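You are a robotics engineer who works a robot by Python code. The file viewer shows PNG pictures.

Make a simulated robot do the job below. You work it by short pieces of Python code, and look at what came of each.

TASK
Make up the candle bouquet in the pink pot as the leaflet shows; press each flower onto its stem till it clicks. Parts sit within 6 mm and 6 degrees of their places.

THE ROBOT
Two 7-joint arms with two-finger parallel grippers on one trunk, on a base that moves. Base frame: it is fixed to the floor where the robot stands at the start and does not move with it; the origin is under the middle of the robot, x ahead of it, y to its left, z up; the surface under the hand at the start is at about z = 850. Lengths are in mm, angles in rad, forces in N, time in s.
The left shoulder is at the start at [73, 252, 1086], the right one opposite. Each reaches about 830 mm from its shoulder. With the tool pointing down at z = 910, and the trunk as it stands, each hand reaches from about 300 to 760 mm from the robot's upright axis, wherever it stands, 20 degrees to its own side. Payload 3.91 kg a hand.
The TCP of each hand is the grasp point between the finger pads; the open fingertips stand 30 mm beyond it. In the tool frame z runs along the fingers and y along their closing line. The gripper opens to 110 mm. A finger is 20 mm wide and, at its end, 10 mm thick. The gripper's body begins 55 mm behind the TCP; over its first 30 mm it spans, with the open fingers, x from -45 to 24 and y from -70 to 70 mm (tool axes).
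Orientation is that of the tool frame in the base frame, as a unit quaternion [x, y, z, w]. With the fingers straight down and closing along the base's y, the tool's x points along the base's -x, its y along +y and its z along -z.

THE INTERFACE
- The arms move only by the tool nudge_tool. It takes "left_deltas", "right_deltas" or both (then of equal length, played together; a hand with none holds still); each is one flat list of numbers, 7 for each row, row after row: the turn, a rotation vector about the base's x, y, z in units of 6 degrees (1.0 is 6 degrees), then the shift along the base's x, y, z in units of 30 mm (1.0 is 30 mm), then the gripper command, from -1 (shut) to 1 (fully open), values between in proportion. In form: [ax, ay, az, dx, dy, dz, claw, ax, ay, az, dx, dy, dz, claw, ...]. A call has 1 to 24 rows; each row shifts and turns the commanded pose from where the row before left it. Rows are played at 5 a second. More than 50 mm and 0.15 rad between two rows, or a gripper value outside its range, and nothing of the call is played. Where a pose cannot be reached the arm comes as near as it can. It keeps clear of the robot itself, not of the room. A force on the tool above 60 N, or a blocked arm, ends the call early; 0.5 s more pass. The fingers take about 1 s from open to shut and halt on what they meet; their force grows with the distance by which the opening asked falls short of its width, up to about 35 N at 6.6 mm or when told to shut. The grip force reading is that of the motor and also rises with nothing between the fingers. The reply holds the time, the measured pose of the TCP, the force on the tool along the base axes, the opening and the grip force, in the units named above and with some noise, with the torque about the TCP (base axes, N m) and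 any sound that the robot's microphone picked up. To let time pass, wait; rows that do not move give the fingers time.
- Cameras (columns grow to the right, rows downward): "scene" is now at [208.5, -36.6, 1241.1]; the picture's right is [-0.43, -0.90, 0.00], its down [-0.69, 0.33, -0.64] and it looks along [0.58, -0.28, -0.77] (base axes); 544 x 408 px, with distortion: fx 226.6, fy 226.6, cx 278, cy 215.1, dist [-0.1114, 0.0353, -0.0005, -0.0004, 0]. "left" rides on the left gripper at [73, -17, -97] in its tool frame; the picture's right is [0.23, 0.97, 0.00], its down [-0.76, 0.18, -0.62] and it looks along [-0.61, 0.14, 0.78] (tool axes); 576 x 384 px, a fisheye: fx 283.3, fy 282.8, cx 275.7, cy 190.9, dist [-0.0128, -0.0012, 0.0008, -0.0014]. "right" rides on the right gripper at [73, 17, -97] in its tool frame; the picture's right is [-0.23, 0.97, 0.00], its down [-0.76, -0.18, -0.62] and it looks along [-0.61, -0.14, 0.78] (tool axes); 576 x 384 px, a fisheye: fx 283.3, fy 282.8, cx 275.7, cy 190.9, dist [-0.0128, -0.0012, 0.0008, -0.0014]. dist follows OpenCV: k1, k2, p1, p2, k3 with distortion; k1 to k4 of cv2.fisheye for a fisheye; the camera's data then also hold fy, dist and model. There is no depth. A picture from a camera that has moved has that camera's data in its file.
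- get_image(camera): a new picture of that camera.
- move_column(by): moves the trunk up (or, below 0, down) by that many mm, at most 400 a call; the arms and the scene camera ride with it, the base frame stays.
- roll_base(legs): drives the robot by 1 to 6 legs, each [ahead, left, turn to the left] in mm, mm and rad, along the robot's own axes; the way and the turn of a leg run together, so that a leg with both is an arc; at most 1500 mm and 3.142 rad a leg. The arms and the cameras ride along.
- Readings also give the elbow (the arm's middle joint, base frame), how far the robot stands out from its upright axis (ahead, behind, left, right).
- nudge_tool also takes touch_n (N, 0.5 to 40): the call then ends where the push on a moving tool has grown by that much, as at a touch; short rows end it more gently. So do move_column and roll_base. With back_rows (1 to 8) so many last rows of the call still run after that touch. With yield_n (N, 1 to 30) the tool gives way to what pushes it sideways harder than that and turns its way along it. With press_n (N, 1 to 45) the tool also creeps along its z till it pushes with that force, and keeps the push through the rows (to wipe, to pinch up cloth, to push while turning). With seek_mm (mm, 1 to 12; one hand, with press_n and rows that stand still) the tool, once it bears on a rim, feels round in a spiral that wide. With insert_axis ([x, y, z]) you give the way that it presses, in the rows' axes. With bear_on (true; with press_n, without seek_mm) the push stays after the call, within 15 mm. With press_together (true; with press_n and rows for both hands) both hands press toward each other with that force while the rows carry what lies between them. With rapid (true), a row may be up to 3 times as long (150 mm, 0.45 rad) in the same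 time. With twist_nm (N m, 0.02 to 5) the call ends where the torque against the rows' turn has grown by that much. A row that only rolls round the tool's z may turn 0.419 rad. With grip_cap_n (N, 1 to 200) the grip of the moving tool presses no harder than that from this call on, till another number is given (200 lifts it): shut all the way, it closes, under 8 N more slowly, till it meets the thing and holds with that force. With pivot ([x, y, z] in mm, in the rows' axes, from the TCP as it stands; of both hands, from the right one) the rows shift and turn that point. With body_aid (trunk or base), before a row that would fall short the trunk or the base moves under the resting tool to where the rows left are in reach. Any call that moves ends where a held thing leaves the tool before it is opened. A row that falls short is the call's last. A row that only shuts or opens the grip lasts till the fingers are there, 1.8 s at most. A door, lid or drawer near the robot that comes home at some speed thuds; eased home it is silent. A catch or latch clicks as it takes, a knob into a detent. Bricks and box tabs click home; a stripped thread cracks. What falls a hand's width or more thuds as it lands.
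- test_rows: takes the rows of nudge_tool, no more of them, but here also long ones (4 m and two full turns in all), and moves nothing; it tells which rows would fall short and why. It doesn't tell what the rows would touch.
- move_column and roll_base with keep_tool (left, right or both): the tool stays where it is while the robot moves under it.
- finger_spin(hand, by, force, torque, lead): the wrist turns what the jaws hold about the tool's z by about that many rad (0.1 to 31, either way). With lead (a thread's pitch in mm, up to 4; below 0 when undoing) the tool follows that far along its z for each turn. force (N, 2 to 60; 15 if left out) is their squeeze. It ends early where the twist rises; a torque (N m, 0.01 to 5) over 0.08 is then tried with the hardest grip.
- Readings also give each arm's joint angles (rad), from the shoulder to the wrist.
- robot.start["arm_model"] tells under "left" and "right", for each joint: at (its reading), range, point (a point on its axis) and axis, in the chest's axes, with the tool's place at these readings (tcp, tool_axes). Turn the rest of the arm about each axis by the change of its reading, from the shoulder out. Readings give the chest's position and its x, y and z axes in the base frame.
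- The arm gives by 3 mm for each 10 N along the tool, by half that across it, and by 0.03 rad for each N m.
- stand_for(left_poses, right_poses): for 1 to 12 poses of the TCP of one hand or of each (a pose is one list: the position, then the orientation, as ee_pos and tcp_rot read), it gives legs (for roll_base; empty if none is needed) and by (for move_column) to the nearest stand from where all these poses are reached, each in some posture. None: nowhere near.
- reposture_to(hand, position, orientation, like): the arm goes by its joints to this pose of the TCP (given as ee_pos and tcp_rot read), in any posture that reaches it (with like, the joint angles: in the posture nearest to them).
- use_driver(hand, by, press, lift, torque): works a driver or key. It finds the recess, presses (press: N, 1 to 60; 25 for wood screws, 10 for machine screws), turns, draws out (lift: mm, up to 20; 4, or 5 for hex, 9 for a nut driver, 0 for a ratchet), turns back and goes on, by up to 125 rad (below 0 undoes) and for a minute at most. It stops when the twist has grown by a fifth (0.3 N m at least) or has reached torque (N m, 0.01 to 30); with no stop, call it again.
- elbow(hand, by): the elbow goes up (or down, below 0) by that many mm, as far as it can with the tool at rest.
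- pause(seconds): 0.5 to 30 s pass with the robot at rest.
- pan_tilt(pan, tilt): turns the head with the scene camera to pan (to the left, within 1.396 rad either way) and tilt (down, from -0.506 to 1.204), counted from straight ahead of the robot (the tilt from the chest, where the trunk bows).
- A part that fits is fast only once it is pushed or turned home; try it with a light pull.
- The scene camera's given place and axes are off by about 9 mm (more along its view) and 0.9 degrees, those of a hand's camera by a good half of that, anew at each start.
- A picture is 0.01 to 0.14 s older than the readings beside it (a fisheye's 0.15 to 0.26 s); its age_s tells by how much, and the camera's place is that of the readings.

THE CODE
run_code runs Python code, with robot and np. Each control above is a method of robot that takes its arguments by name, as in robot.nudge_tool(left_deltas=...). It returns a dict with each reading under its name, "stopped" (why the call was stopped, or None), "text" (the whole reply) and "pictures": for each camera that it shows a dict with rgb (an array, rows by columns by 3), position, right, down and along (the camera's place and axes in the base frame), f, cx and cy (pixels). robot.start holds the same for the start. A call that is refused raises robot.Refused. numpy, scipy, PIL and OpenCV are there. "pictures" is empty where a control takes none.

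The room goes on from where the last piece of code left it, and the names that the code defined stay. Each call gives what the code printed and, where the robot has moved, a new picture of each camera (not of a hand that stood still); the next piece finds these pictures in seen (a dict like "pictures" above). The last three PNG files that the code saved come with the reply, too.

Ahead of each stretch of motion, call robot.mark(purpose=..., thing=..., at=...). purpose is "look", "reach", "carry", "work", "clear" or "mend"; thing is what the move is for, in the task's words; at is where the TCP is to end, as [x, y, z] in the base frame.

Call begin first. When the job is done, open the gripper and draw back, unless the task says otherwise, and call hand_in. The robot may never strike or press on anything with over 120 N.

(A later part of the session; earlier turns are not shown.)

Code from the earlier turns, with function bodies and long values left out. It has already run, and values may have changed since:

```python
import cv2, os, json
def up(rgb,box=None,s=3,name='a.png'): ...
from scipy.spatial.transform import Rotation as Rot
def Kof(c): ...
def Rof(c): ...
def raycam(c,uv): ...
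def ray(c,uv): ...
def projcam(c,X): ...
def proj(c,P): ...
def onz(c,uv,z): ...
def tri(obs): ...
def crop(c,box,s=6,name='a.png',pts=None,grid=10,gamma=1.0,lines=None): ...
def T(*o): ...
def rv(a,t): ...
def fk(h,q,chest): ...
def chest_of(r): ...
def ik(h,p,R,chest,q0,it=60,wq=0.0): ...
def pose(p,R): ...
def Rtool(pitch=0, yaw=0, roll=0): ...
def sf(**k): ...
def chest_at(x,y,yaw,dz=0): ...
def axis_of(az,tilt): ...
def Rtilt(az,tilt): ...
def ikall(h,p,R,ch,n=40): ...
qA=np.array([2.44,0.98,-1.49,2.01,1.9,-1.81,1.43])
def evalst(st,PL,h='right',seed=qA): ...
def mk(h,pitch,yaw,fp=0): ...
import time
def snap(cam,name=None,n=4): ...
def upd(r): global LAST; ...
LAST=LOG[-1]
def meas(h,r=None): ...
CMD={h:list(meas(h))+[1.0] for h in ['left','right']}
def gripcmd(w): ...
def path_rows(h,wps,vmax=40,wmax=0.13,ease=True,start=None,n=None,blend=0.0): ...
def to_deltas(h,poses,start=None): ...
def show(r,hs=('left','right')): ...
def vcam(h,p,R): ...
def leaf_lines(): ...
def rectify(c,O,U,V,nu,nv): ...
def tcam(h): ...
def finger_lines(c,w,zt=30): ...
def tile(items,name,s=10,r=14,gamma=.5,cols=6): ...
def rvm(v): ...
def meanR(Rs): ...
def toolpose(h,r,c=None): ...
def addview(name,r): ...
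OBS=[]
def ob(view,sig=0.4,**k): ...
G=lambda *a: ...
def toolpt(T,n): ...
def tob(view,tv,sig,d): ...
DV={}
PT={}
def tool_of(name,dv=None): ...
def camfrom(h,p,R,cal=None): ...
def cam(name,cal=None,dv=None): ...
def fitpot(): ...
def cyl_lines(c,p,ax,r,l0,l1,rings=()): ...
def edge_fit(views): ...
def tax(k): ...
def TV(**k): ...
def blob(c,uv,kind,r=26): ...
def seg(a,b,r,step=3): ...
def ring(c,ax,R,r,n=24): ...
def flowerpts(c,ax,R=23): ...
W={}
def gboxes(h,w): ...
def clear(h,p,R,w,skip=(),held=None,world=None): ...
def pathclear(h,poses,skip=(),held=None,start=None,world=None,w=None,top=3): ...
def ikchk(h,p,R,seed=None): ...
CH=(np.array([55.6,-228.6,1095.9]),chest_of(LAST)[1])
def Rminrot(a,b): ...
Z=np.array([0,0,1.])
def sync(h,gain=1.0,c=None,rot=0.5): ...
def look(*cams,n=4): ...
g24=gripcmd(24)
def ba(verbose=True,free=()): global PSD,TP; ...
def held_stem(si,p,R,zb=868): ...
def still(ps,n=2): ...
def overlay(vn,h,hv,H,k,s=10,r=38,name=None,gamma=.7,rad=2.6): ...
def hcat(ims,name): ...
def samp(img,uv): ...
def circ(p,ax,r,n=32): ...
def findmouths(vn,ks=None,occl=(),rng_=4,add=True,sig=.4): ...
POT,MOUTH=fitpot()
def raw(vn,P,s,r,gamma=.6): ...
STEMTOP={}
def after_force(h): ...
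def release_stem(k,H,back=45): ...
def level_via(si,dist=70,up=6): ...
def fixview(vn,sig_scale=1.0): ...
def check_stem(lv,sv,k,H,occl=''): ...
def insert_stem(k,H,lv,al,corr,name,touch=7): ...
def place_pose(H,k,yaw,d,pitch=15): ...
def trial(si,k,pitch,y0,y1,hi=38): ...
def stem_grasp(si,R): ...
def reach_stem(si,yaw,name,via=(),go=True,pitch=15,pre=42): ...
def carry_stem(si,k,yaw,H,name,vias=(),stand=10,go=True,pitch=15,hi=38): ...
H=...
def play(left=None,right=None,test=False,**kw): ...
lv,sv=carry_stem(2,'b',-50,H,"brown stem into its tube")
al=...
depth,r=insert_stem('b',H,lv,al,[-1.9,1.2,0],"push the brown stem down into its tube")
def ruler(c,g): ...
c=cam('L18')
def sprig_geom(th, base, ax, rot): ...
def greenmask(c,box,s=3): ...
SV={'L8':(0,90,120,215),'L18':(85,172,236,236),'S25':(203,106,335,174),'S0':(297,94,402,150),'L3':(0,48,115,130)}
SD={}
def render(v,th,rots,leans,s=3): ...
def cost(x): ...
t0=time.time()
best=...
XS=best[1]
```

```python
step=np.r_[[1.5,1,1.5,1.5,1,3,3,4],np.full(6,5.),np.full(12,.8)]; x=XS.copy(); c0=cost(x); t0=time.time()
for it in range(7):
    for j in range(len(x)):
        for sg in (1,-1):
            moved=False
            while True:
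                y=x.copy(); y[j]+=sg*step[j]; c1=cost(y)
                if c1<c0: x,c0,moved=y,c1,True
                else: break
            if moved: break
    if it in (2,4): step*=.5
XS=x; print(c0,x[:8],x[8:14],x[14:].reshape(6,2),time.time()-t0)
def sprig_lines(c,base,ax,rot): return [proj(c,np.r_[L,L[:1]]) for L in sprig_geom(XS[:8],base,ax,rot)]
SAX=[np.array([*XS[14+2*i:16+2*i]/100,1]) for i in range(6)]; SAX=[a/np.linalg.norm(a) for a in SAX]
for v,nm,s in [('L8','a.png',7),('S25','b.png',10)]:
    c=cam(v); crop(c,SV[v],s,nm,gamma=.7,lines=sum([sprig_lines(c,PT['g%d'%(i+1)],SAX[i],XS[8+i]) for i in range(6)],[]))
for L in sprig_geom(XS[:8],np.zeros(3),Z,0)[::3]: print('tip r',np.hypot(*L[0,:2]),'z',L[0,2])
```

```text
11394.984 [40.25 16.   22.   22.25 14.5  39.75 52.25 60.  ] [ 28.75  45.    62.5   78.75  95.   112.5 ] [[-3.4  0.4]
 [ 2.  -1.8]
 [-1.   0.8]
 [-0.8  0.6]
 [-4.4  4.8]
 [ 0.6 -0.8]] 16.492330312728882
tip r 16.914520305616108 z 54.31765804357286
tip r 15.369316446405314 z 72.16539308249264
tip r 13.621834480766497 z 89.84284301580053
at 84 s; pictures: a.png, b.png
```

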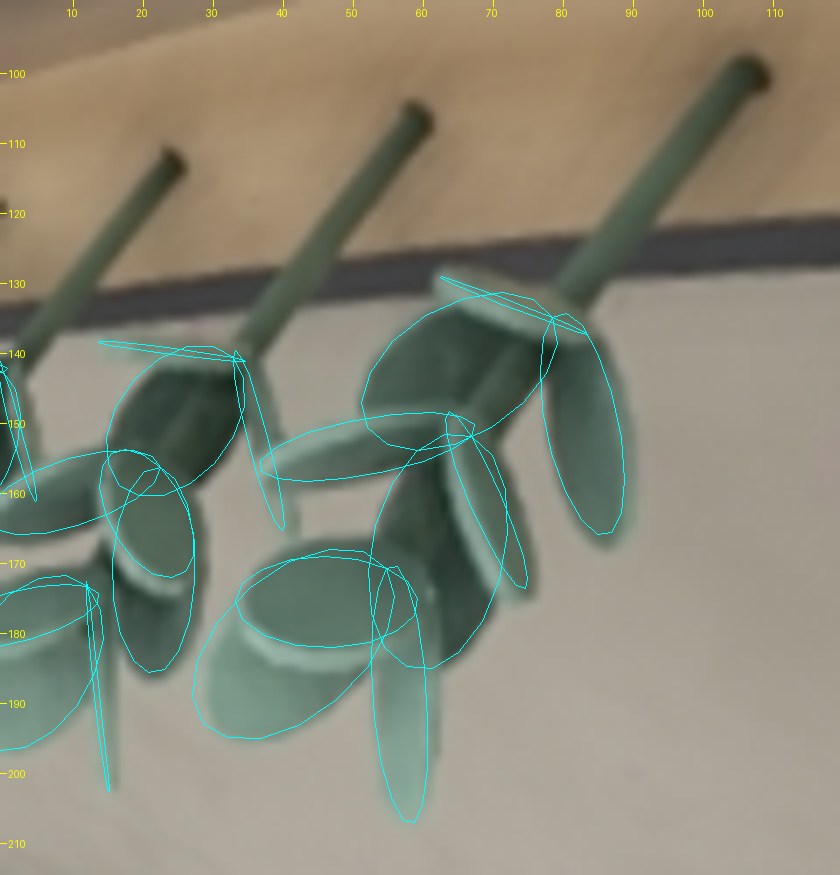

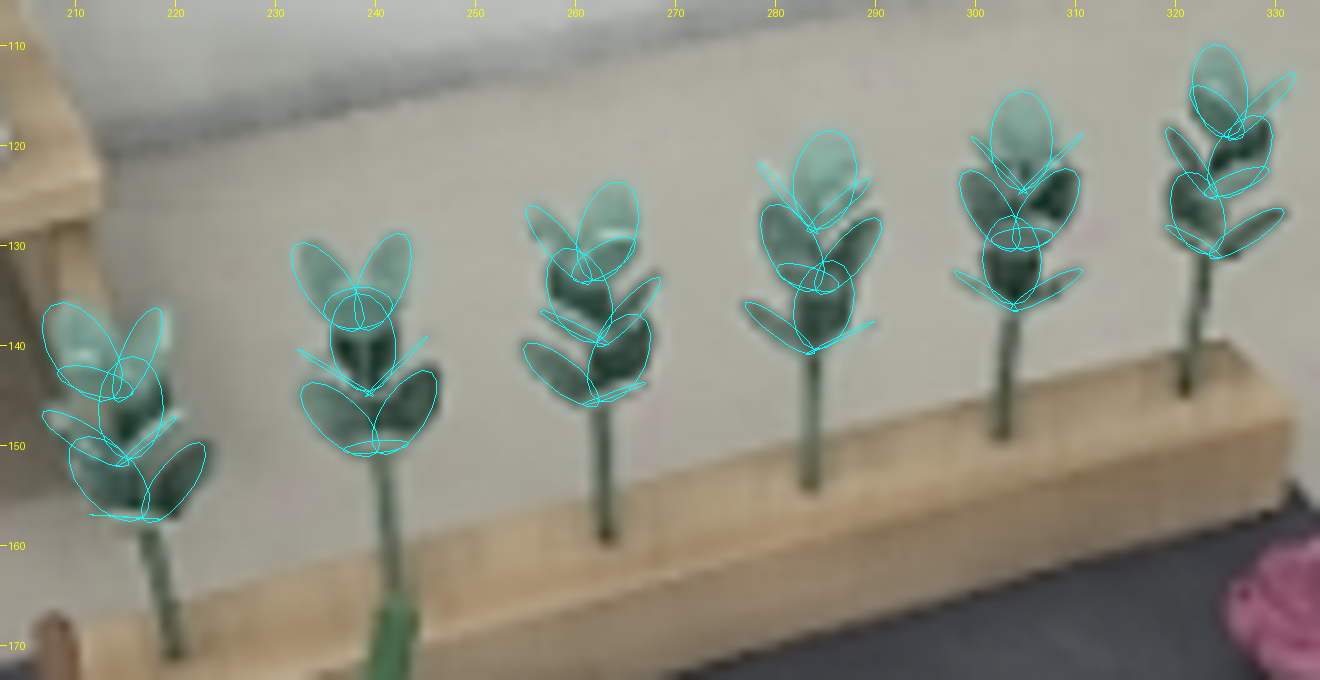

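```python
for i in range(6):
    g=PT['g%d'%(i+1)]; Ls=sprig_geom(XS[:8],g,SAX[i],XS[8+i]); X=np.concatenate(Ls)
    W['sprig%d'%(i+1)]=np.r_[seg(g,g+SAX[i]*72,2.2),np.c_[X,np.full(len(X),1.)]]
qB=np.array(LAST['right_joint angles'])
ST=104  # tip to TCP
for seedn,seed in [('B',qB),('A',qA)]:
    print(seedn)
    for i,yw in enumerate([-1,15,32,-11,5,22]):
        g=PT['g%d'%(i+1)]; R=Rtool(0,yw); p=g+[0,0,ST-27]
        print(' g',i+1,ikchk('right',p,R,seed),'|',ikchk('right',p+[0,0,60],R,seed),clear('right',p,R,42,skip=['sprig%d'%(i+1)])[0])
    for k in 'ABCDEF':
        for yw in [0,30,60]:
            R=Rminrot(Z,tax(k))@Rtool(0,yw); p=MOUTH[k]+tax(k)*(ST-36)
            print(' ',k,yw,ikchk('right',p,R,seed),'|',ikchk('right',p+tax(k)*60,R,seed),clear('right',p,R,42)[0])
```

```text
B
 g 1 err 139/24 margin 0.01 j2 q4 1.30 | err 157/28 margin 0.01 j2 q4 1.20 (np.float64(4.188572666189877), 'sprig2', 'fin-')
 g 2 err 90/15 margin 0.01 j2 q4 1.30 | err 114/21 margin 0.01 j2 q4 1.18 (np.float64(0.10334036712681471), 'sprig3', 'fin-')
 g 3 err 67/12 margin 0.01 j2 q4 1.17 | err 61/11 margin 0.01 j2 q4 1.21 (np.float64(7.1973178133000175), 'sprig2', 'fin+')
 g 4 err 28/5 margin 0.01 j2 q4 1.13 | err 38/7 margin 0.01 j2 q4 1.10 (np.float64(-1.0), 'sprig5', 'fin-')
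 g 5 err 0/0 margin 0.01 j2 q4 1.09 | err 3/1 margin 0.01 j2 q4 1.03 (np.float64(2.8619781438133804), 'sprig4', 'fin+')
 g 6 err 0/0 margin 0.06 j2 q4 1.04 | err 0/0 margin 0.03 j2 q4 0.96 (np.float64(5.521994407646174), 'sprig5', 'fin+')
  A 0 err 217/46 margin 0.01 j2 q4 1.92 | err 226/50 margin 0.01 j2 q4 1.86 (np.float64(8.411744807146176), 'stema', 'fin-')
  A 30 err 214/47 margin 0.01 j2 q4 1.91 | err 230/51 margin 0.01 j2 q4 1.85 (np.float64(11.483309574787555), 'stemb', 'tip-')
  A 60 err 219/48 margin 0.01 j2 q4 1.91 | err 231/51 margin 0.01 j2 q4 1.87 (np.float64(7.4468094150834485), 'stemb', 'fin-')
  B 0 err 236/49 margin 0.01 j2 q4 1.50 | err 260/53 margin 0.01 j2 q4 1.42 (np.float64(8.630066056650309), 'stemc', 'fin-')
  B 30 err 240/50 margin 0.01 j2 q4 1.49 | err 264/55 margin 0.01 j2 q4 1.40 (np.float64(10.417375674066879), 'stemc', 'tip-')
  B 60 err 207/43 margin 0.01 j2 q4 1.63 | err 264/57 margin 0.01 j2 q4 1.39 (np.float64(22.662543896837658), 'stemb', 'tip+')
  C 0 err 140/30 margin 0.01 j2 q4 1.40 | err 140/32 margin 0.01 j2 q4 1.34 (np.float64(22.17644505388267), 'stemc', 'tip+')
  C 30 err 162/34 margin 0.01 j2 q4 1.32 | err 177/37 margin 0.01 j2 q4 1.20 (np.float64(9.033178784480054), 'stemc', 'fin+')
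  C 60 err 159/33 margin 0.01 j2 q4 1.32 | err 168/36 margin 0.01 j2 q4 1.23 (np.float64(8.044559588877044), 'stemc', 'fin+')
  D 0 err 0/0 margin 0.01 j2 q4 1.68 | err 0/0 margin 0.02 j2 q4 1.58 (np.float64(7.566180968324531), 'stemd', 'fin+')
  D 30 err 0/0 margin 0.01 j2 q4 1.68 | err 0/0 margin 0.02 j2 q4 1.58 (np.float64(11.939045177235764), 'steme', 'tip+')
  D 60 err 0/0 margin 0.01 j2 q4 1.68 | err 0/0 margin 0.02 j2 q4 1.58 (np.float64(7.7222387062083175), 'steme', 'fin+')
  E 0 err 0/0 margin 0.13 j2 q4 2.27 | err 0/0 margin 0.20 j2 q4 2.25 (np.float64(8.27756560758922), 'stemf', 'fin+')
  E 30 err 0/0 margin 0.14 j2 q4 2.27 | err 0/0 margin 0.20 j2 q4 2.25 (np.float64(10.221448004884895), 'stemf', 'tip+')
  E 60 err 0/0 margin 0.14 j2 q4 2.27 | err 0/0 margin 0.20 j2 q4 2.25 (np.float64(21.936062315967025), 'steme', 'body')
  F 0 err 97/22 margin 0.01 j2 q4 2.30 | err 91/23 margin 0.01 j2 q4 2.26 (np.float64(20.8108240605244), 'stema', 'body')
  F 30 err 97/22 margin 0.01 j2 q4 2.30 | err 87/20 margin 0.01 j2 q4 2.28 (np.float64(9.399625515042004), 'stemf', 'fin-')
  F 60 err 98/22 margin 0.01 j2 q4 2.30 | err 87/22 margin 0.01 j2 q4 2.27 (np.float64(8.538431017156716), 'stemf', 'fin-')
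A
 g 1 err 0/0 margin 0.33 j6 q4 0.85 | err 0/0 margin 0.25 j6 q4 0.74 (np.float64(4.188572666189877), 'sprig2', 'fin-')
 g 2 err 0/0 margin 0.34 j6 q4 0.97 | err 0/0 margin 0.26 j6 q4 0.89 (np.float64(0.10334036712681471), 'sprig3', 'fin-')
 g 3 err 0/0 margin 0.34 j6 q4 1.05 | err 0/0 margin 0.25 j6 q4 0.97 (np.float64(7.1973178133000175), 'sprig2', 'fin+')
 g 4 err 0/0 margin 0.33 j6 q4 1.09 | err 0/0 margin 0.25 j6 q4 1.01 (np.float64(-1.0), 'sprig5', 'fin-')
 g 5 err 0/0 margin 0.32 j6 q4 1.09 | err 0/0 margin 0.24 j6 q4 1.01 (np.float64(2.8619781438133804), 'sprig4', 'fin+')
 g 6 err 0/0 margin 0.31 j6 q4 1.04 | err 0/0 margin 0.22 j6 q4 0.96 (np.float64(5.521994407646174), 'sprig5', 'fin+')
  A 0 err 0/0 margin 0.24 j6 q4 1.58 | err 0/0 margin 0.16 j6 q4 1.46 (np.float64(8.411744807146176), 'stema', 'fin-')
  A 30 err 0/0 margin 0.23 j6 q4 1.58 | err 0/0 margin 0.16 j6 q4 1.46 (np.float64(11.483309574787555), 'stemb', 'tip-')
  A 60 err 0/0 margin 0.23 j6 q4 1.58 | err 0/0 margin 0.16 j6 q4 1.46 (np.float64(7.4468094150834485), 'stemb', 'fin-')
  B 0 err 0/0 margin 0.05 j6 q4 0.91 | err 3/1 margin 0.01 j2 q4 0.61 (np.float64(8.630066056650309), 'stemc', 'fin-')
  B 30 err 0/0 margin 0.05 j6 q4 0.91 | err 3/1 margin 0.01 j2 q4 0.61 (np.float64(10.417375674066879), 'stemc', 'tip-')
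  B 60 err 0/0 margin 0.05 j6 q4 0.91 | err 3/1 margin 0.01 j2 q4 0.61 (np.float64(22.662543896837658), 'stemb', 'tip+')
  C 0 err 0/0 margin 0.12 j6 q4 0.98 | err 0/0 margin 0.01 j6 q4 0.66 (np.float64(22.17644505388267), 'stemc', 'tip+')
  C 30 err 0/0 margin 0.12 j6 q4 0.98 | err 0/0 margin 0.01 j6 q4 0.66 (np.float64(9.033178784480054), 'stemc', 'fin+')
  C 60 err 0/0 margin 0.12 j6 q4 0.98 | err 0/0 margin 0.01 j6 q4 0.66 (np.float64(8.044559588877044), 'stemc', 'fin+')
  D 0 err 0/0 margin 0.44 j6 q4 1.68 | err 0/0 margin 0.34 j6 q4 1.58 (np.float64(7.566180968324531), 'stemd', 'fin+')
  D 30 err 0/0 margin 0.43 j6 q4 1.68 | err 0/0 margin 0.33 j6 q4 1.58 (np.float64(11.939045177235764), 'steme', 'tip+')
  D 60 err 0/0 margin 0.43 j6 q4 1.68 | err 0/0 margin 0.33 j6 q4 1.58 (np.float64(7.7222387062083175), 'steme', 'fin+')
  E 0 err 0/0 margin 0.24 j4 q4 2.27 | err 0/0 margin 0.26 j4 q4 2.25 (np.float64(8.27756560758922), 'stemf', 'fin+')
  E 30 err 0/0 margin 0.24 j4 q4 2.27 | err 0/0 margin 0.26 j4 q4 2.25 (np.float64(10.221448004884895), 'stemf', 'tip+')
  E 60 err 0/0 margin 0.24 j4 q4 2.27 | err 0/0 margin 0.26 j4 q4 2.25 (np.float64(21.936062315967025), 'steme', 'body')
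  F 0 err 0/0 margin 0.29 j4 q4 2.22 | err 0/0 margin 0.32 j4 q4 2.19 (np.float64(20.8108240605244), 'stema', 'body')
  F 30 err 0/0 margin 0.29 j4 q4 2.22 | err 0/0 margin 0.32 j4 q4 2.19 (np.float64(9.399625515042004), 'stemf', 'fin-')
  F 60 err 0/0 margin 0.29 j4 q4 2.22 | err 0/0 margin 0.32 j4 q4 2.19 (np.float64(8.538431017156716), 'stemf', 'fin-')
at 84 s; pictures: none, as the robot has not moved
```

```python
qLc=np.array(LAST['left_joint angles'])
Rw=Rtool(48,-100); pw=np.array([455,35,1085.]); c=vcam('left',pw,Rw); print(c['position'],proj(c,[MOUTH['A'],MOUTH['B'],MOUTH['E'],STEMTOP['o'],STEMTOP['e'],STEMTOP['f'],STEMTOP['d']]))
print(ik('left',pw,Rw,CH,qLc,wq=.1))
p,R,g=CMD['left']
psL=path_rows('left',[(p+[0,35,30],R,g24),(pw,Rw,1.0)],vmax=35,wmax=.12,blend=.6); print(len(psL),pathclear('left',psL)); play(left=psL,test=True)
for tp,tR in [(np.array([560,-470,1140.]),Rtool(10,0)),(np.array([520,-500,1170.]),Rtool(10,0))]:
    qt,ep,er=ik('right',tp,tR,CH,qA,wq=.1); print(qt,ep,er)
    for u in np.linspace(0,1,9):
        p,R,pts,_=fk('right',qB+u*(qt-qB),CH); print('  ',p,R[:,2],'elbow',pts[3],clear('right',p,R,110)[0])
```

```text
[ 459.26  157.05 1095.66] [[271.4   93.94]
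 [319.15 102.37]
 [271.13 119.98]
 [277.18 204.94]
 [279.5  186.63]
 [250.12 161.28]
 [314.38 172.  ]]
(array([ 1.88,  1.1 , -0.87,  1.77,  2.29, -1.6 , -0.91]), np.float64(1.4432424940972459e-05), np.float64(5.653081496846063e-06))
10 [(17.5, 'stemb', 'tip-', 0), (19.3, 'stemb', 'tip+', 0), (38.3, 'stemo', 'tip-', 0)]
every row is in reach
[ 2.55  0.68 -1.5   1.47  1.76 -1.82  0.82] 1.7616557234110202e-05 6.9756891081228145e-06
   [ 324.52 -512.37 1202.11] [ 0.  0. -1.] elbow [  94.24 -708.39 1329.2 ] (np.float64(209.5904251521654), 'steme', 'tip+')
   [ 329.16 -598.09 1209.52] [ 0.13  0.17 -0.98] elbow [  51.31 -757.15 1272.16] (np.float64(300.9313566413143), 'mat', 'tip-')
   [ 337.46 -662.64 1186.1 ] [ 0.22  0.32 -0.92] elbow [  40.28 -792.03 1202.69] (np.float64(267.0750056106647), 'mat', 'tip-')
   [ 363.56 -692.19 1145.68] [ 0.24  0.45 -0.86] elbow [  63.25 -810.71 1137.09] (np.float64(220.25532656774226), 'mat', 'tip-')
   [ 407.95 -682.39 1108.08] [ 0.21  0.54 -0.82] elbow [ 114.29 -812.09 1090.85] (np.float64(180.04967371136922), 'mat', 'tip-')
   [ 459.63 -639.55 1087.6 ] [ 0.14  0.55 -0.82] elbow [ 180.89 -796.4  1074.8 ] (np.float64(159.74879742105054), 'mat', 'tip-')
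   [ 505.42 -578.31 1087.92] [ 0.08  0.47 -0.88] elbow [ 247.19 -765.14 1092.6 ] (np.float64(133.97722853409178), 'sprig6', 'tip-')
   [ 538.58 -516.69 1105.87] [ 0.08  0.28 -0.96] elbow [ 297.86 -720.85 1140.17] (np.float64(114.89212159748381), 'sprig5', 'tip-')
   [ 560. -470. 1140.] [ 0.17  0.   -0.98] elbow [ 321.62 -666.69 1207.17] (np.float64(139.89326687030362), 'sprig5', 'tip-')
[ 2.62  0.78 -1.48  1.57  1.82 -1.9   0.84] 1.8453382433915354e-05 7.220036149003553e-06
   [ 324.52 -512.37 1202.11] [ 0.  0. -1.] elbow [  94.24 -708.39 1329.2 ] (np.float64(209.5904251521654), 'steme', 'tip+')
   [ 323.63 -594.87 1211.02] [ 0.13  0.15 -0.98] elbow [  48.7  -754.67 1275.49] (np.float64(303.5893101858153), 'mat', 'tip-')
   [ 326.18 -656.82 1191.69] [ 0.21  0.29 -0.93] elbow [  34.12 -788.8  1209.24] (np.float64(274.29851807028035), 'mat', 'tip-')
   [ 345.79 -686.92 1157.08] [ 0.23  0.42 -0.88] elbow [  52.7  -808.72 1146.16] (np.float64(233.19112777963824), 'mat', 'tip-')
   [ 383.42 -681.95 1125.31] [ 0.2   0.5  -0.84] elbow [  98.96 -813.36 1101.33] (np.float64(198.55184235897718), 'mat', 'tip-')
   [ 429.36 -647.38 1109.61] [ 0.14  0.52 -0.84] elbow [ 161.05 -802.74 1085.46] (np.float64(183.19160462342666), 'mat', 'tip-')
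   [ 471.29 -595.54 1113.66] [ 0.09  0.44 -0.89] elbow [ 223.66 -777.96 1102.47] (np.float64(177.22232306174004), 'sprig6', 'tip-')
   [ 501.8  -541.83 1134.57] [ 0.1   0.27 -0.96] elbow [ 271.77 -740.99 1148.85] (np.float64(160.53665673305537), 'sprig6', 'tip-')
   [ 520. -500. 1170.] [ 0.17  0.   -0.98] elbow [ 294.   -694.4  1214.92] (np.float64(160.27320985402204), 'steme', 'tip+')
at 84 s; pictures: scene
```

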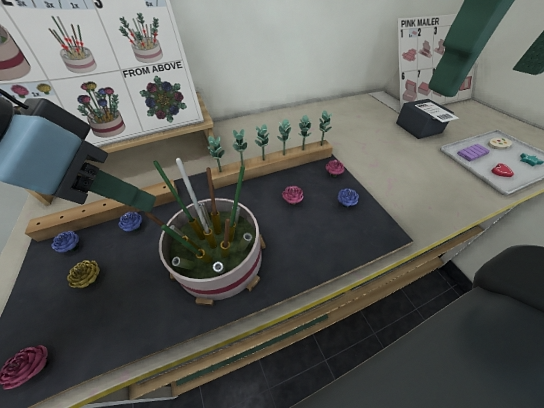

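```python
robot.mark(purpose="clear",thing="pot with its stems, making room for the right hand",at=[float(x) for x in pw])
r=play(left=psL)
tp,tR=np.array([600,-400,1125.]),Rtool(10,0)
qt,ep,er=ik('right',tp,tR,CH,qA,wq=.1); print(qt,ep,er)
dm=min(clear('right',*fk('right',qB+u*(qt-qB),CH)[:2],110)[0] for u in np.linspace(0,1,21)); print(dm)
if dm[0]>60:
    robot.mark(purpose="reach",thing="leaf sprig",at=[float(x) for x in PT['g1']+[0,0,77]])
    r=upd(robot.reposture_to(hand='right',position=[float(x) for x in tp],orientation=[float(x) for x in Rot.from_matrix(tR).as_quat()],like=[float(x) for x in qt]))
    CMD['right']=[tp,tR,1.0]; show(r)
    print(r['chest position'],r['chest axes'])
    look('left','right','scene')
```

```text
t 86.1 stopped: None
left pos [ 454.9   36.4 1084.5] cmd-err [-0.1  1.4 -0.5] rot err [-0.16  0.25 -0.05] F [0.5, 0.1, 0.6] M [-0.02, 0.01, -0.02] w 110.0 gf 0.0 q [1.911, 1.119, -0.922, 1.773, 2.311, -1.588, -0.92]
  >> left joints allow a turn about the tool's z of: [2.269, -4.189]
[ 2.51  0.46 -1.52  1.27  1.72 -1.77  0.83] 2.214356883360741e-05 8.257885677452909e-06
(np.float64(67.14944803510078), 'sprig5', 'tip-')
t 91.6 stopped: None
left pos [ 454.9   36.1 1084.7] cmd-err [-0.1  1.1 -0.3] rot err [0.02 0.26 0.02] F [-0.8, -0.4, 0.0] M [-0.03, 0.0, 0.0] w 110.0 gf 0.1 q [1.929, 1.122, -0.946, 1.775, 2.316, -1.581, -0.923]
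right pos [ 600.6 -398.8 1124.9] cmd-err [ 0.6  1.2 -0.1] rot err [0.   0.13 0.  ] F [0.3, 0.2, 0.4] M [0.0, -0.02, -0.03] w 110.1 gf 0.3 q [2.505, 0.457, -1.513, 1.272, 1.719, -1.778, 0.833]
[55.2, -229.2, 1096.1] [[0.859, -0.0026, -0.512], [0.003, 1.0, -0.0001], [0.512, -0.0014, 0.859]]
views ['L26', 'R26', 'S26']
at 92 s; pictures: scene, right, left
```

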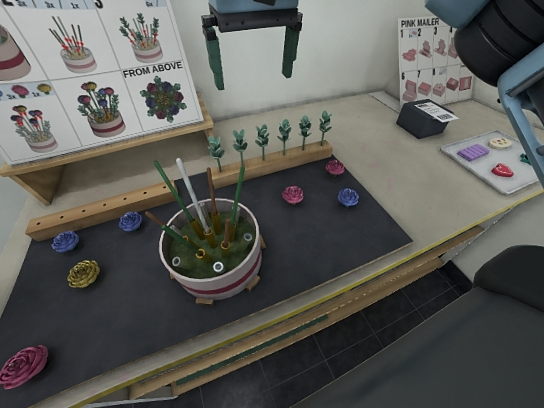

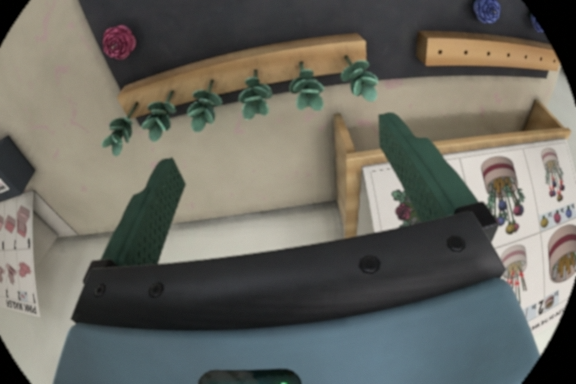

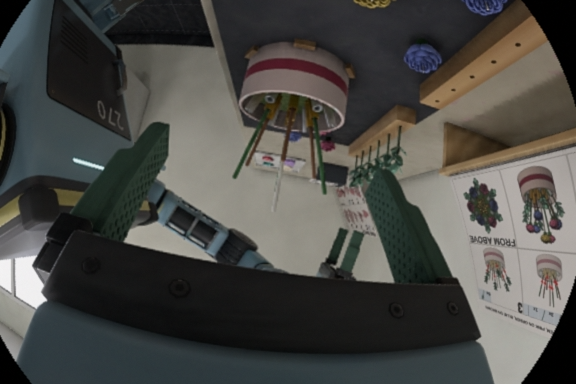

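```python
c=cam('R26'); crop(c,(100,30,400,160),5,'a.png',gamma=.7,pts=proj(c,[PT['g%d'%i] for i in range(1,7)]),lines=sum([sprig_lines(c,PT['g%d'%(i+1)],SAX[i],XS[8+i]) for i in range(6)],[]))
tile([(c,proj(c,PT[k])[0]) for k in ['g1','g2','g3','g4','g5','g6','s7','s6','s5','s4','s3','kBR']],'b.png',s=12,r=10,gamma=.8)
c=cam('L26'); crop(c,(220,70,420,220),7,'c.png',gamma=.7,pts=proj(c,list(MOUTH.values())+list(STEMTOP.values())+[PT['g%d'%i] for i in range(1,7)]))
```

```text
at 92 s; pictures: a.png, b.png, c.png
```

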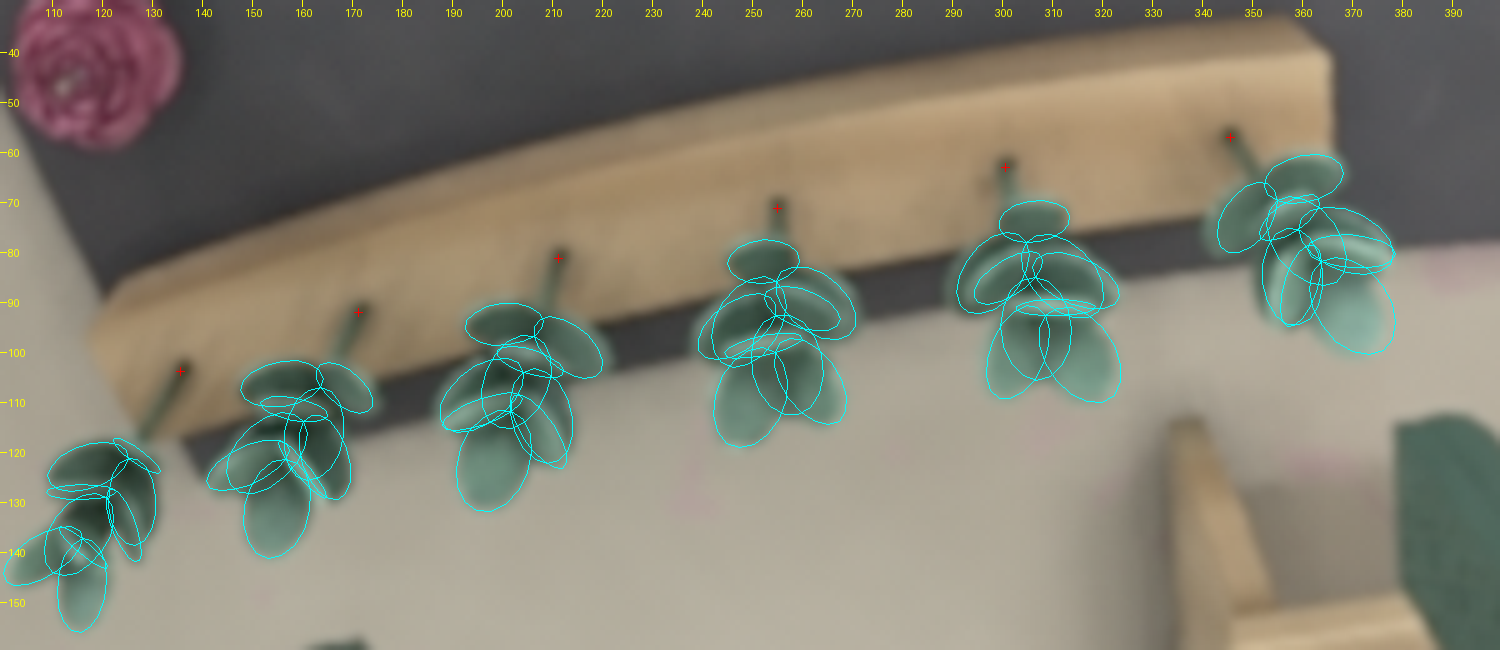

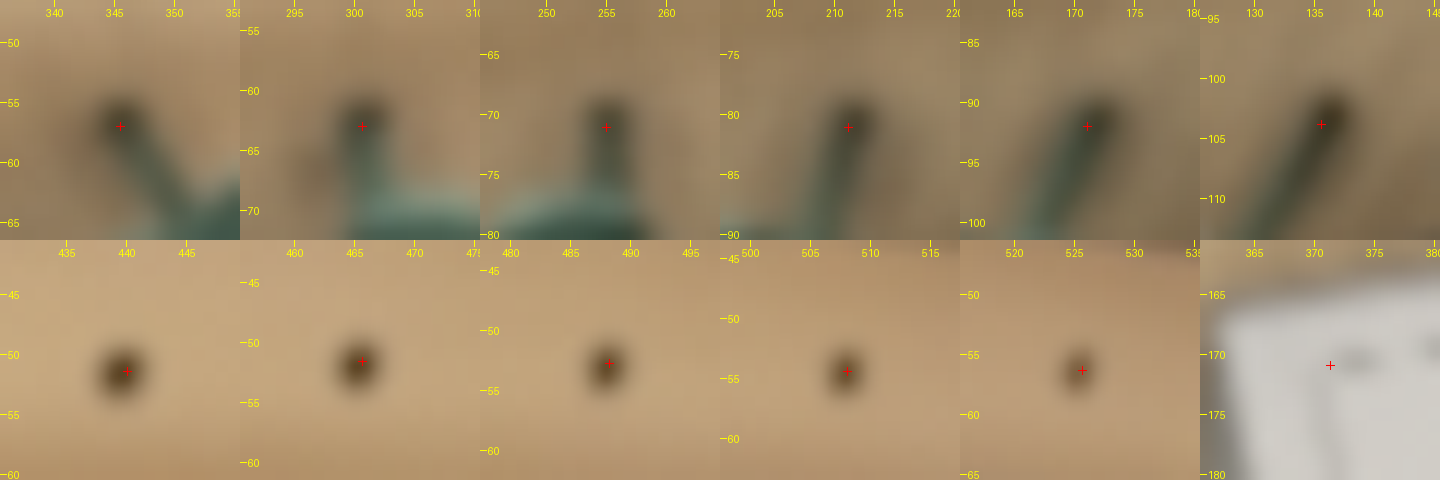

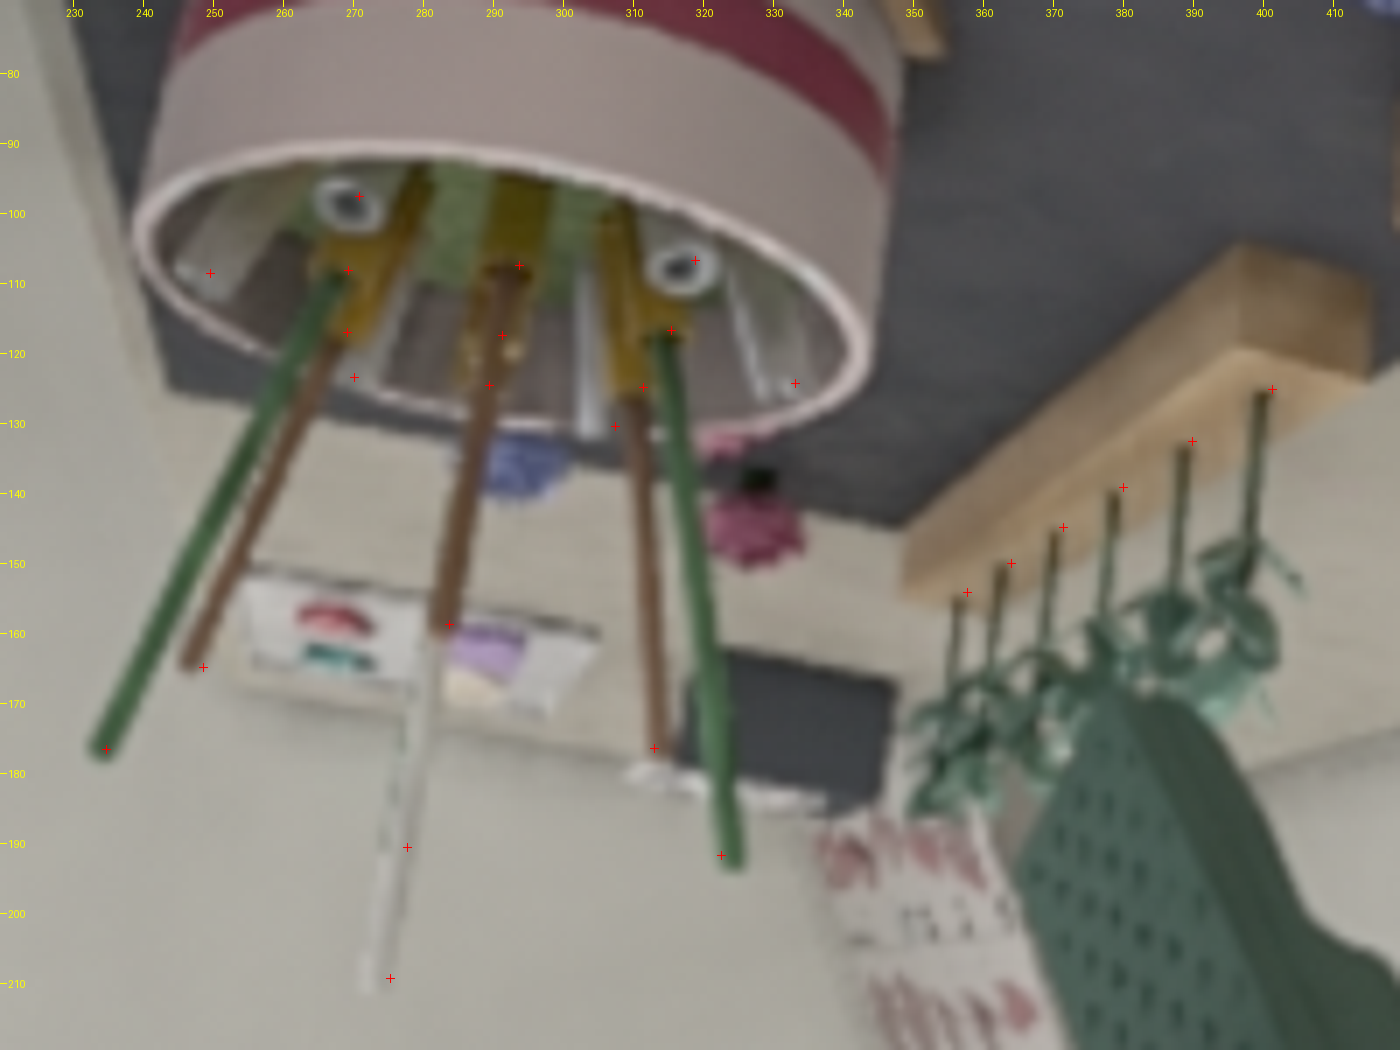

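```python
def darkspot(c,uv,r=4):
    g=np.asarray(c['rgb'],np.float32).mean(2); uv=np.array(uv,float)
    for it in range(3):
        u0,v0=np.round(uv).astype(int)
        if u0<r or v0<r or u0>=g.shape[1]-r or v0>=g.shape[0]-r: return None
        s=g[v0-r:v0+r+1,u0-r:u0+r+1]; bg=np.percentile(s,75); w=np.maximum(bg-s-.25*(bg-s.min()),0)
        if s.min()>.75*bg: return None
        yy,xx=np.mgrid[-r:r+1,-r:r+1]; uv=np.array([u0+(w*xx).sum()/w.sum(),v0+(w*yy).sum()/w.sum()])
    return uv
def findholes(vn,ks,sig=.4,r=4):
    c=cam(vn); out={}
    for k in ks:
        u=proj(c,PT[k])[0]; d=darkspot(c,u,r)
        if d is not None and np.linalg.norm(d-u)<4: out[k]=d
    print(vn,{k:tuple(np.round(v-proj(c,PT[k])[0],1).tolist()) for k,v in out.items()}); ob(vn,sig,**out)
findholes('R26',['s3','s4','s5','s6','s7']); findholes('L26',['s3','s4','s5','s6','s7']); findholes('S26',['s%d'%i for i in range(1,8)],r=3)
ob('R26',.6,g1=(345.5,56.7),g2=(300.7,62.6),g3=(255.1,70.7),g4=(211.5,80.7),g5=(171.6,91.5),g6=(136.2,103.3))
ob('L26',.5,A=(269.3,98.7),B=(317,107.8),g1=(399.6,126),g2=(388.5,133.6),g3=(378.7,140),g4=(370,145.8),g5=(362.7,150.6),g6=(356.5,155.2))
findmouths('S26',ks='AEFD')
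ba(); POT,MOUTH=fitpot(); print(DV['L26'],DV['R26'])
for i in range(1,7): print(PT['g%d'%i])
```

```text
R26 {'s3': (-0.3, 0.1), 's4': (-0.1, 0.1), 's5': (-0.2, 0.5), 's6': (-0.3, 0.4), 's7': (-0.5, 0.2)}
L26 {'s3': (-0.8, -0.5), 's4': (-0.7, -0.1), 's5': (-0.6, 0.1), 's6': (-0.7, 0.3), 's7': (-0.8, 0.3)}
S26 {'s1': (0.3, 0.5), 's2': (0.5, 0.2), 's3': (0.5, 0.3), 's4': (0.1, 0.2), 's5': (0.2, 0.1), 's6': (0.2, -0.1), 's7': (3.0, -2.1)}
S26 shift [0. 0.] {'A': (0.1, -0.2), 'E': (0.3, -0.0), 'F': (0.2, -0.1), 'D': (-0.1, -0.0)}
scene [-10.3   -4.66   5.59  -0.84  -0.05  -0.11] +- [0.56 0.75 0.81 0.1  0.07 0.08]
left [-0.05 -3.34  1.97  0.47  0.42 -0.3 ] +- [0.15 0.35 0.53 0.08 0.06 0.05]
right [-0.61  0.45 -0.06 -0.31  0.54  0.26] +- [0.15 0.36 0.54 0.09 0.07 0.05]
tool [ 23.06  25.1  -63.97  23.07  45.7  -63.95   9.43  29.88  55.67]
rms 0.559978809064613 n 730
outliers [(('S26', 's7'), -2.6), (('S26', 's7'), 2.1)]
[ 449.41 -246.17  947.39   -2.28   38.7    -1.18   63.91   -2.38] 0.38805133234211553
[ 0.24 -0.39 -0.62  0.05  0.02  0.07] [-0.17 -0.18  0.14 -0.03  0.01  0.01]
[ 651.3  -314.62  892.08]
[ 649.37 -369.19  891.74]
[ 647.17 -424.16  891.58]
[ 644.85 -479.    891.81]
[ 642.35 -533.56  892.32]
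[ 640.81 -589.16  892.13]
at 92 s; pictures: none, as the robot has not moved
```

```python
OBS[:]=[o for o in OBS if not (o[0]=='S26' and o[1]=='s7')]
def upd_sprigs():
    for i in range(6):
        if 'sprig%d'%(i+1) in W:
            g=PT['g%d'%(i+1)]; X=np.concatenate(sprig_geom(XS[:8],g,SAX[i],XS[8+i])); W['sprig%d'%(i+1)]=np.r_[seg(g,g+SAX[i]*72,2.2),np.c_[X,np.full(len(X),1.)]]
upd_sprigs()
g42=gripcmd(42)
def sprig_grasp(i,pitch,yaw,hgt=72):
    ax=SAX[i-1]; R=Rminrot(Z,ax)@Rtool(pitch,yaw); return PT['g%d'%i]+ax*hgt-R@np.array([0,0,5.]),R,ax
pg,Rg,ax=sprig_grasp(1,10,-1); print(pg)
ps=path_rows('right',[(pg+ax*75+[-8,-10,0],Rg,g42),(pg+ax*52,Rg,g42)],vmax=32,blend=.5)
ps2=[(pg+ax*s,Rg,g42) for s in (42,28,14,0)]
print(pathclear('right',ps+ps2,top=5)); play(right=ps+ps2,test=True)
r=play(right=still(ps,1))
rv_,lv,sv=look('right','left','scene')
c=cam(rv_); crop(c,(160,20,400,230),5,'a.png',gamma=.7,lines=sum([sprig_lines(c,PT['g%d'%(i+1)],SAX[i],XS[8+i]) for i in range(2)],[]))
```

```text
[ 647.82 -314.3   968.93]
[(3.1, 'sprig1', 'tip-', 9), (4.2, 'sprig2', 'fin-', 9), (4.6, 'sprig1', 'tip+', 8), (6.4, 'sprig1', 'fin+', 9), (6.4, 'sprig1', 'fin-', 9)]
every row is in reach
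t 93.2 stopped: None
right pos [ 645.6 -314.7 1020.6] cmd-err [-0.45 -0.61 -0.3 ] rot err [-0.15 -0.11 -0.07] F [0.3, 0.4, -0.5] M [0.03, 0.0, 0.01] w 42.2 gf 0.0 q [2.34, 0.237, -1.587, 1.122, 1.59, -1.581, 0.899]
  >> right joints allow a turn about the tool's z of: [2.094, -3.84]
views ['R27', 'L27', 'S27']
at 93 s; pictures: scene, right, a.png
```

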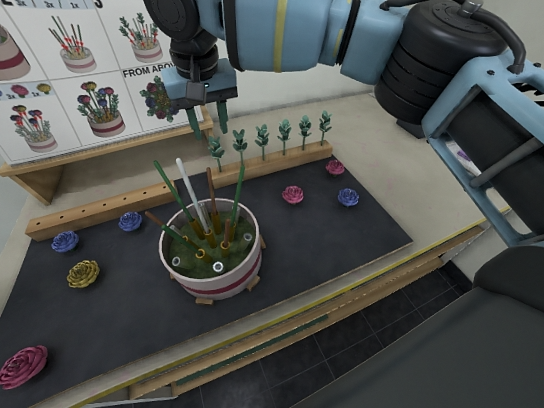

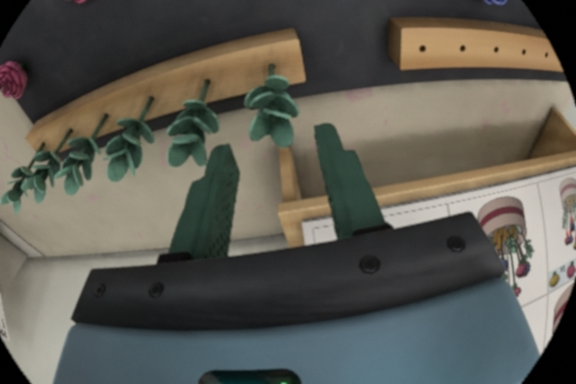

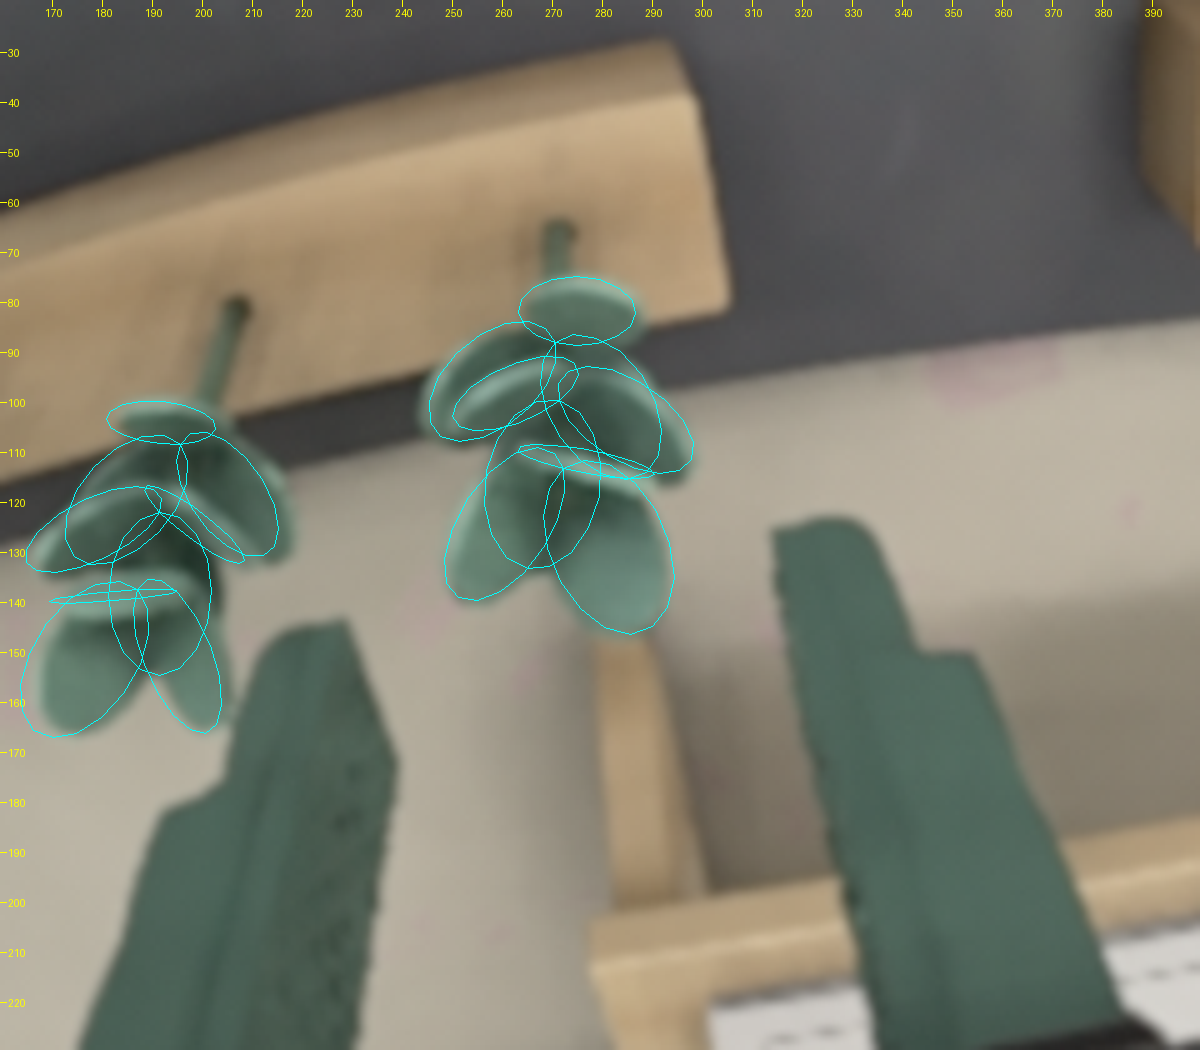

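```python
r=play(right=ps2,touch_n=5)
if not r['stopped']:
    r=play(right=[(pg,Rg,-1.0),(pg,Rg,-1.0),(pg,Rg,-1.0)],grip_cap_n=10)
rv_,lv,sv=look('right','left','scene')
c=cam(rv_); crop(c,(170,60,380,270),5,'a.png',gamma=.6,lines=sum([sprig_lines(c,PT['g%d'%(i+1)],SAX[i],XS[8+i]) for i in range(1)],[]))
crop(cam(sv),(180,100,260,180),10,'b.png',gamma=.7)
```

```text
t 95.7 stopped: None
right pos [ 647.7 -314.1  968.9] cmd-err [-0.12  0.2  -0.03] rot err [-0.15 -0.11 -0.07] F [0.1, 0.4, -0.4] M [-0.05, -0.03, 0.01] w 42.2 gf 0.0 q [2.269, 0.258, -1.63, 1.178, 1.55, -1.494, 0.935]
  >> right joints allow a turn about the tool's z of: [2.094, -3.84]
t 97.0 stopped: None
right pos [ 647.8 -314.6  968.7] cmd-err [-0.02 -0.3  -0.23] rot err [-0.27  0.02 -0.08] F [0.2, -0.7, 0.5] M [-0.07, 0.02, -0.01] w 33.8 gf 8.3 q [2.269, 0.258, -1.63, 1.178, 1.55, -1.496, 0.935]
  >> right joints allow a turn about the tool's z of: [2.094, -3.84]
views ['R28', 'L28', 'S28']
at 97 s; pictures: scene, right, a.png, b.png
```

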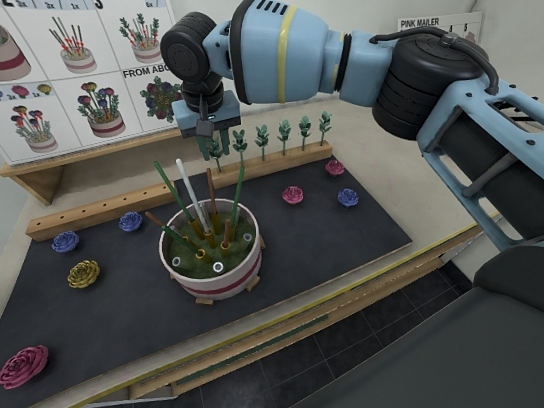

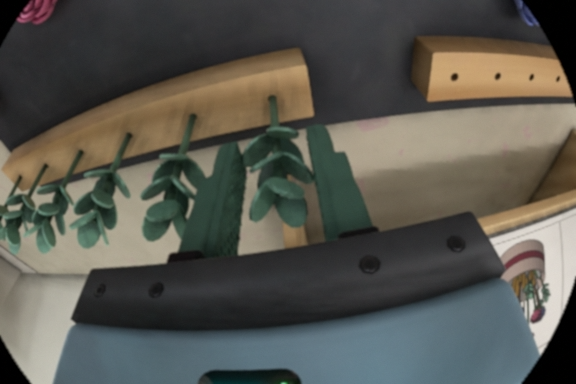

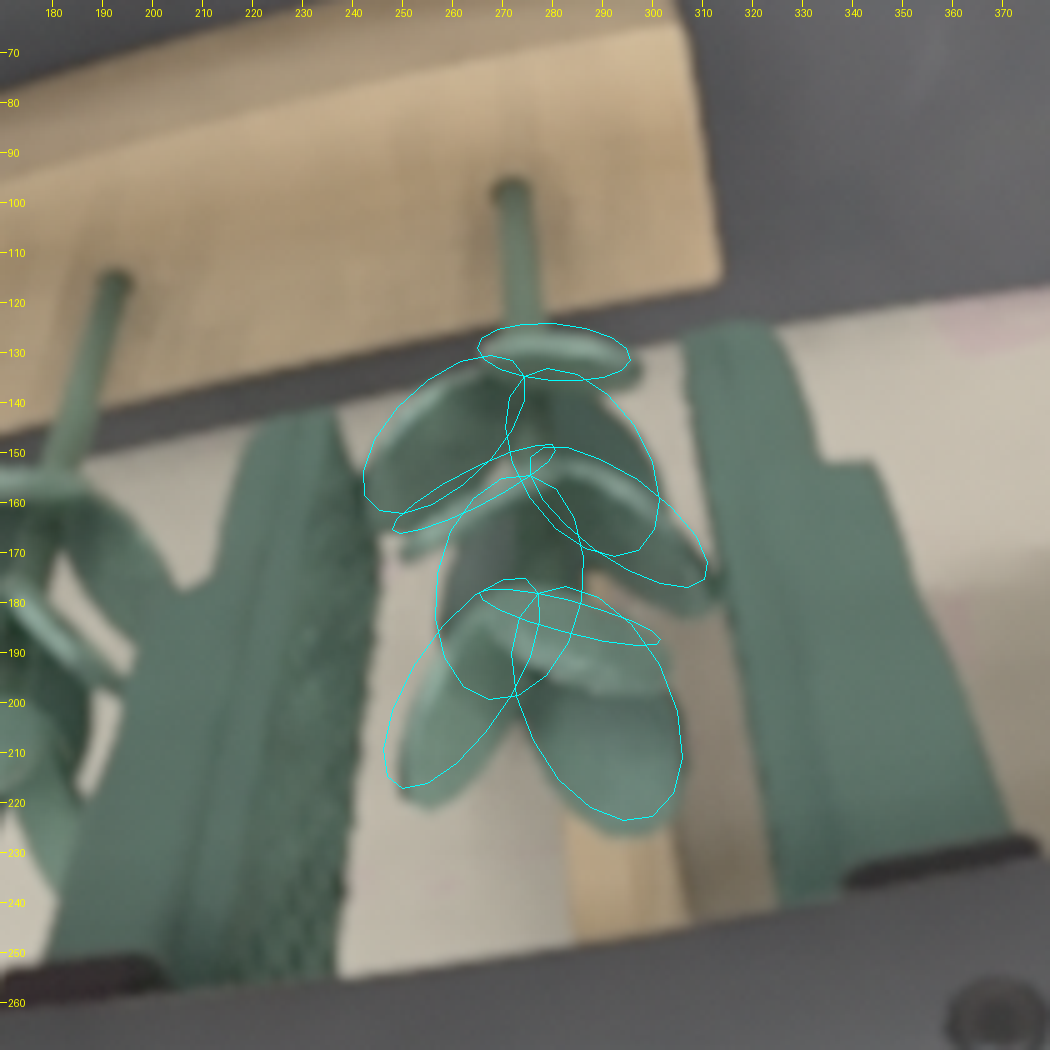

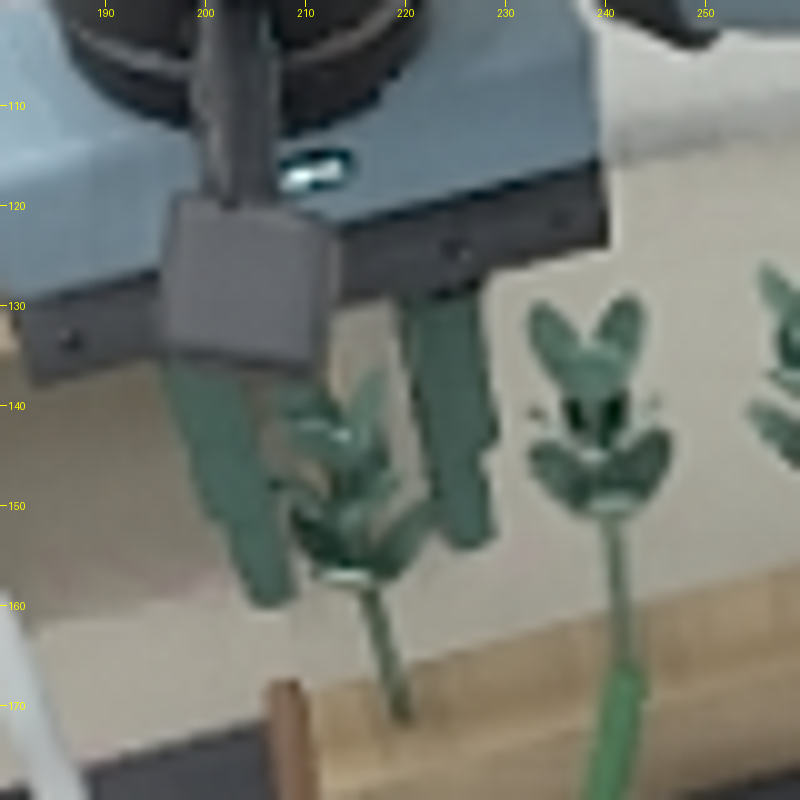

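```python
robot.mark(purpose="carry",thing="leaf sprig into a clear tube",at=[float(x) for x in MOUTH['A']+tax('A')*68])
p,R,_=CMD['right']
ps=path_rows('right',[(p+Z*35,R,-1),(p+Z*62+[-12,4,0],R,-1)],vmax=20,blend=.4)
r=play(right=still(ps,1))
rv_,lv,sv=look('right','left','scene')
def held_sprig(i,vn):
    p,R=tool_of(vn); ax=SAX[i-1]; return dict(tip=(PT['g%d'%i]-ax*27-p)@R,ax=ax@R,ref=Rminrot(Z,ax)@axis_of(XS[7+i],90)@R)
Hs=held_sprig(1,'R28'); print(Hs)
def sprig_world(H,p,R):
    ax=R@H['ax']; tip=p+R@H['tip']; ref=Rminrot(Z,ax).T@(R@H['ref']); return tip,ax,np.degrees(np.arctan2(ref[1],ref[0]))
def sprig_over(vn,H,p,R,s,rad,name=None,gamma=.7,extra=[],cen=50,leaves=True):
    c=cam(vn); tip,ax,rot=sprig_world(H,p,R); u=np.round(proj(c,tip+ax*cen)[0]).astype(int)
    L=(sprig_lines(c,tip+ax*27,ax,rot) if leaves else [])+cyl_lines(c,tip,ax,2.15,0,66,[(0,2.15)])+extra
    return crop(c,(u[0]-rad,u[1]-rad,u[0]+rad,u[1]+rad),s,name,lines=L,gamma=gamma)
p,R=tool_of(rv_)
sprig_over(rv_,Hs,p,R,6,85,'a.png',cen=65)
hcat([sprig_over(sv,Hs,p,R,10,36),sprig_over(lv,Hs,p,R,9,40)],'b.png')
```

```text
t 98.5 stopped: stopped in row 6 (right hand): the held thing left the tool; the commanded pose is now the measured one
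right pos [ 639.9 -311.4 1022.7] cmd-err [ 4.08 -1.1  -8.23] rot err [-0.62 -0.11 -0.  ] F [0.5, 0.9, 0.1] M [-0.03, 0.05, 0.03] w 22.8 gf 0.0 q [2.349, 0.244, -1.593, 1.159, 1.595, -1.58, 0.927]
  >> right joints allow a turn about the tool's z of: [2.094, -3.84]
  >> stopped in row 6 (right hand): the held thing left the tool; the commanded pose is now the measured one
  (re-synced right )
views ['R29', 'L29', 'S29']
{'tip': array([ 16.76,   1.29, 102.34]), 'ax': array([-0.17, -0.  , -0.98]), 'ref': array([-0.85,  0.5 ,  0.15])}
at 100 s; pictures: scene, right, a.png, b.png
```

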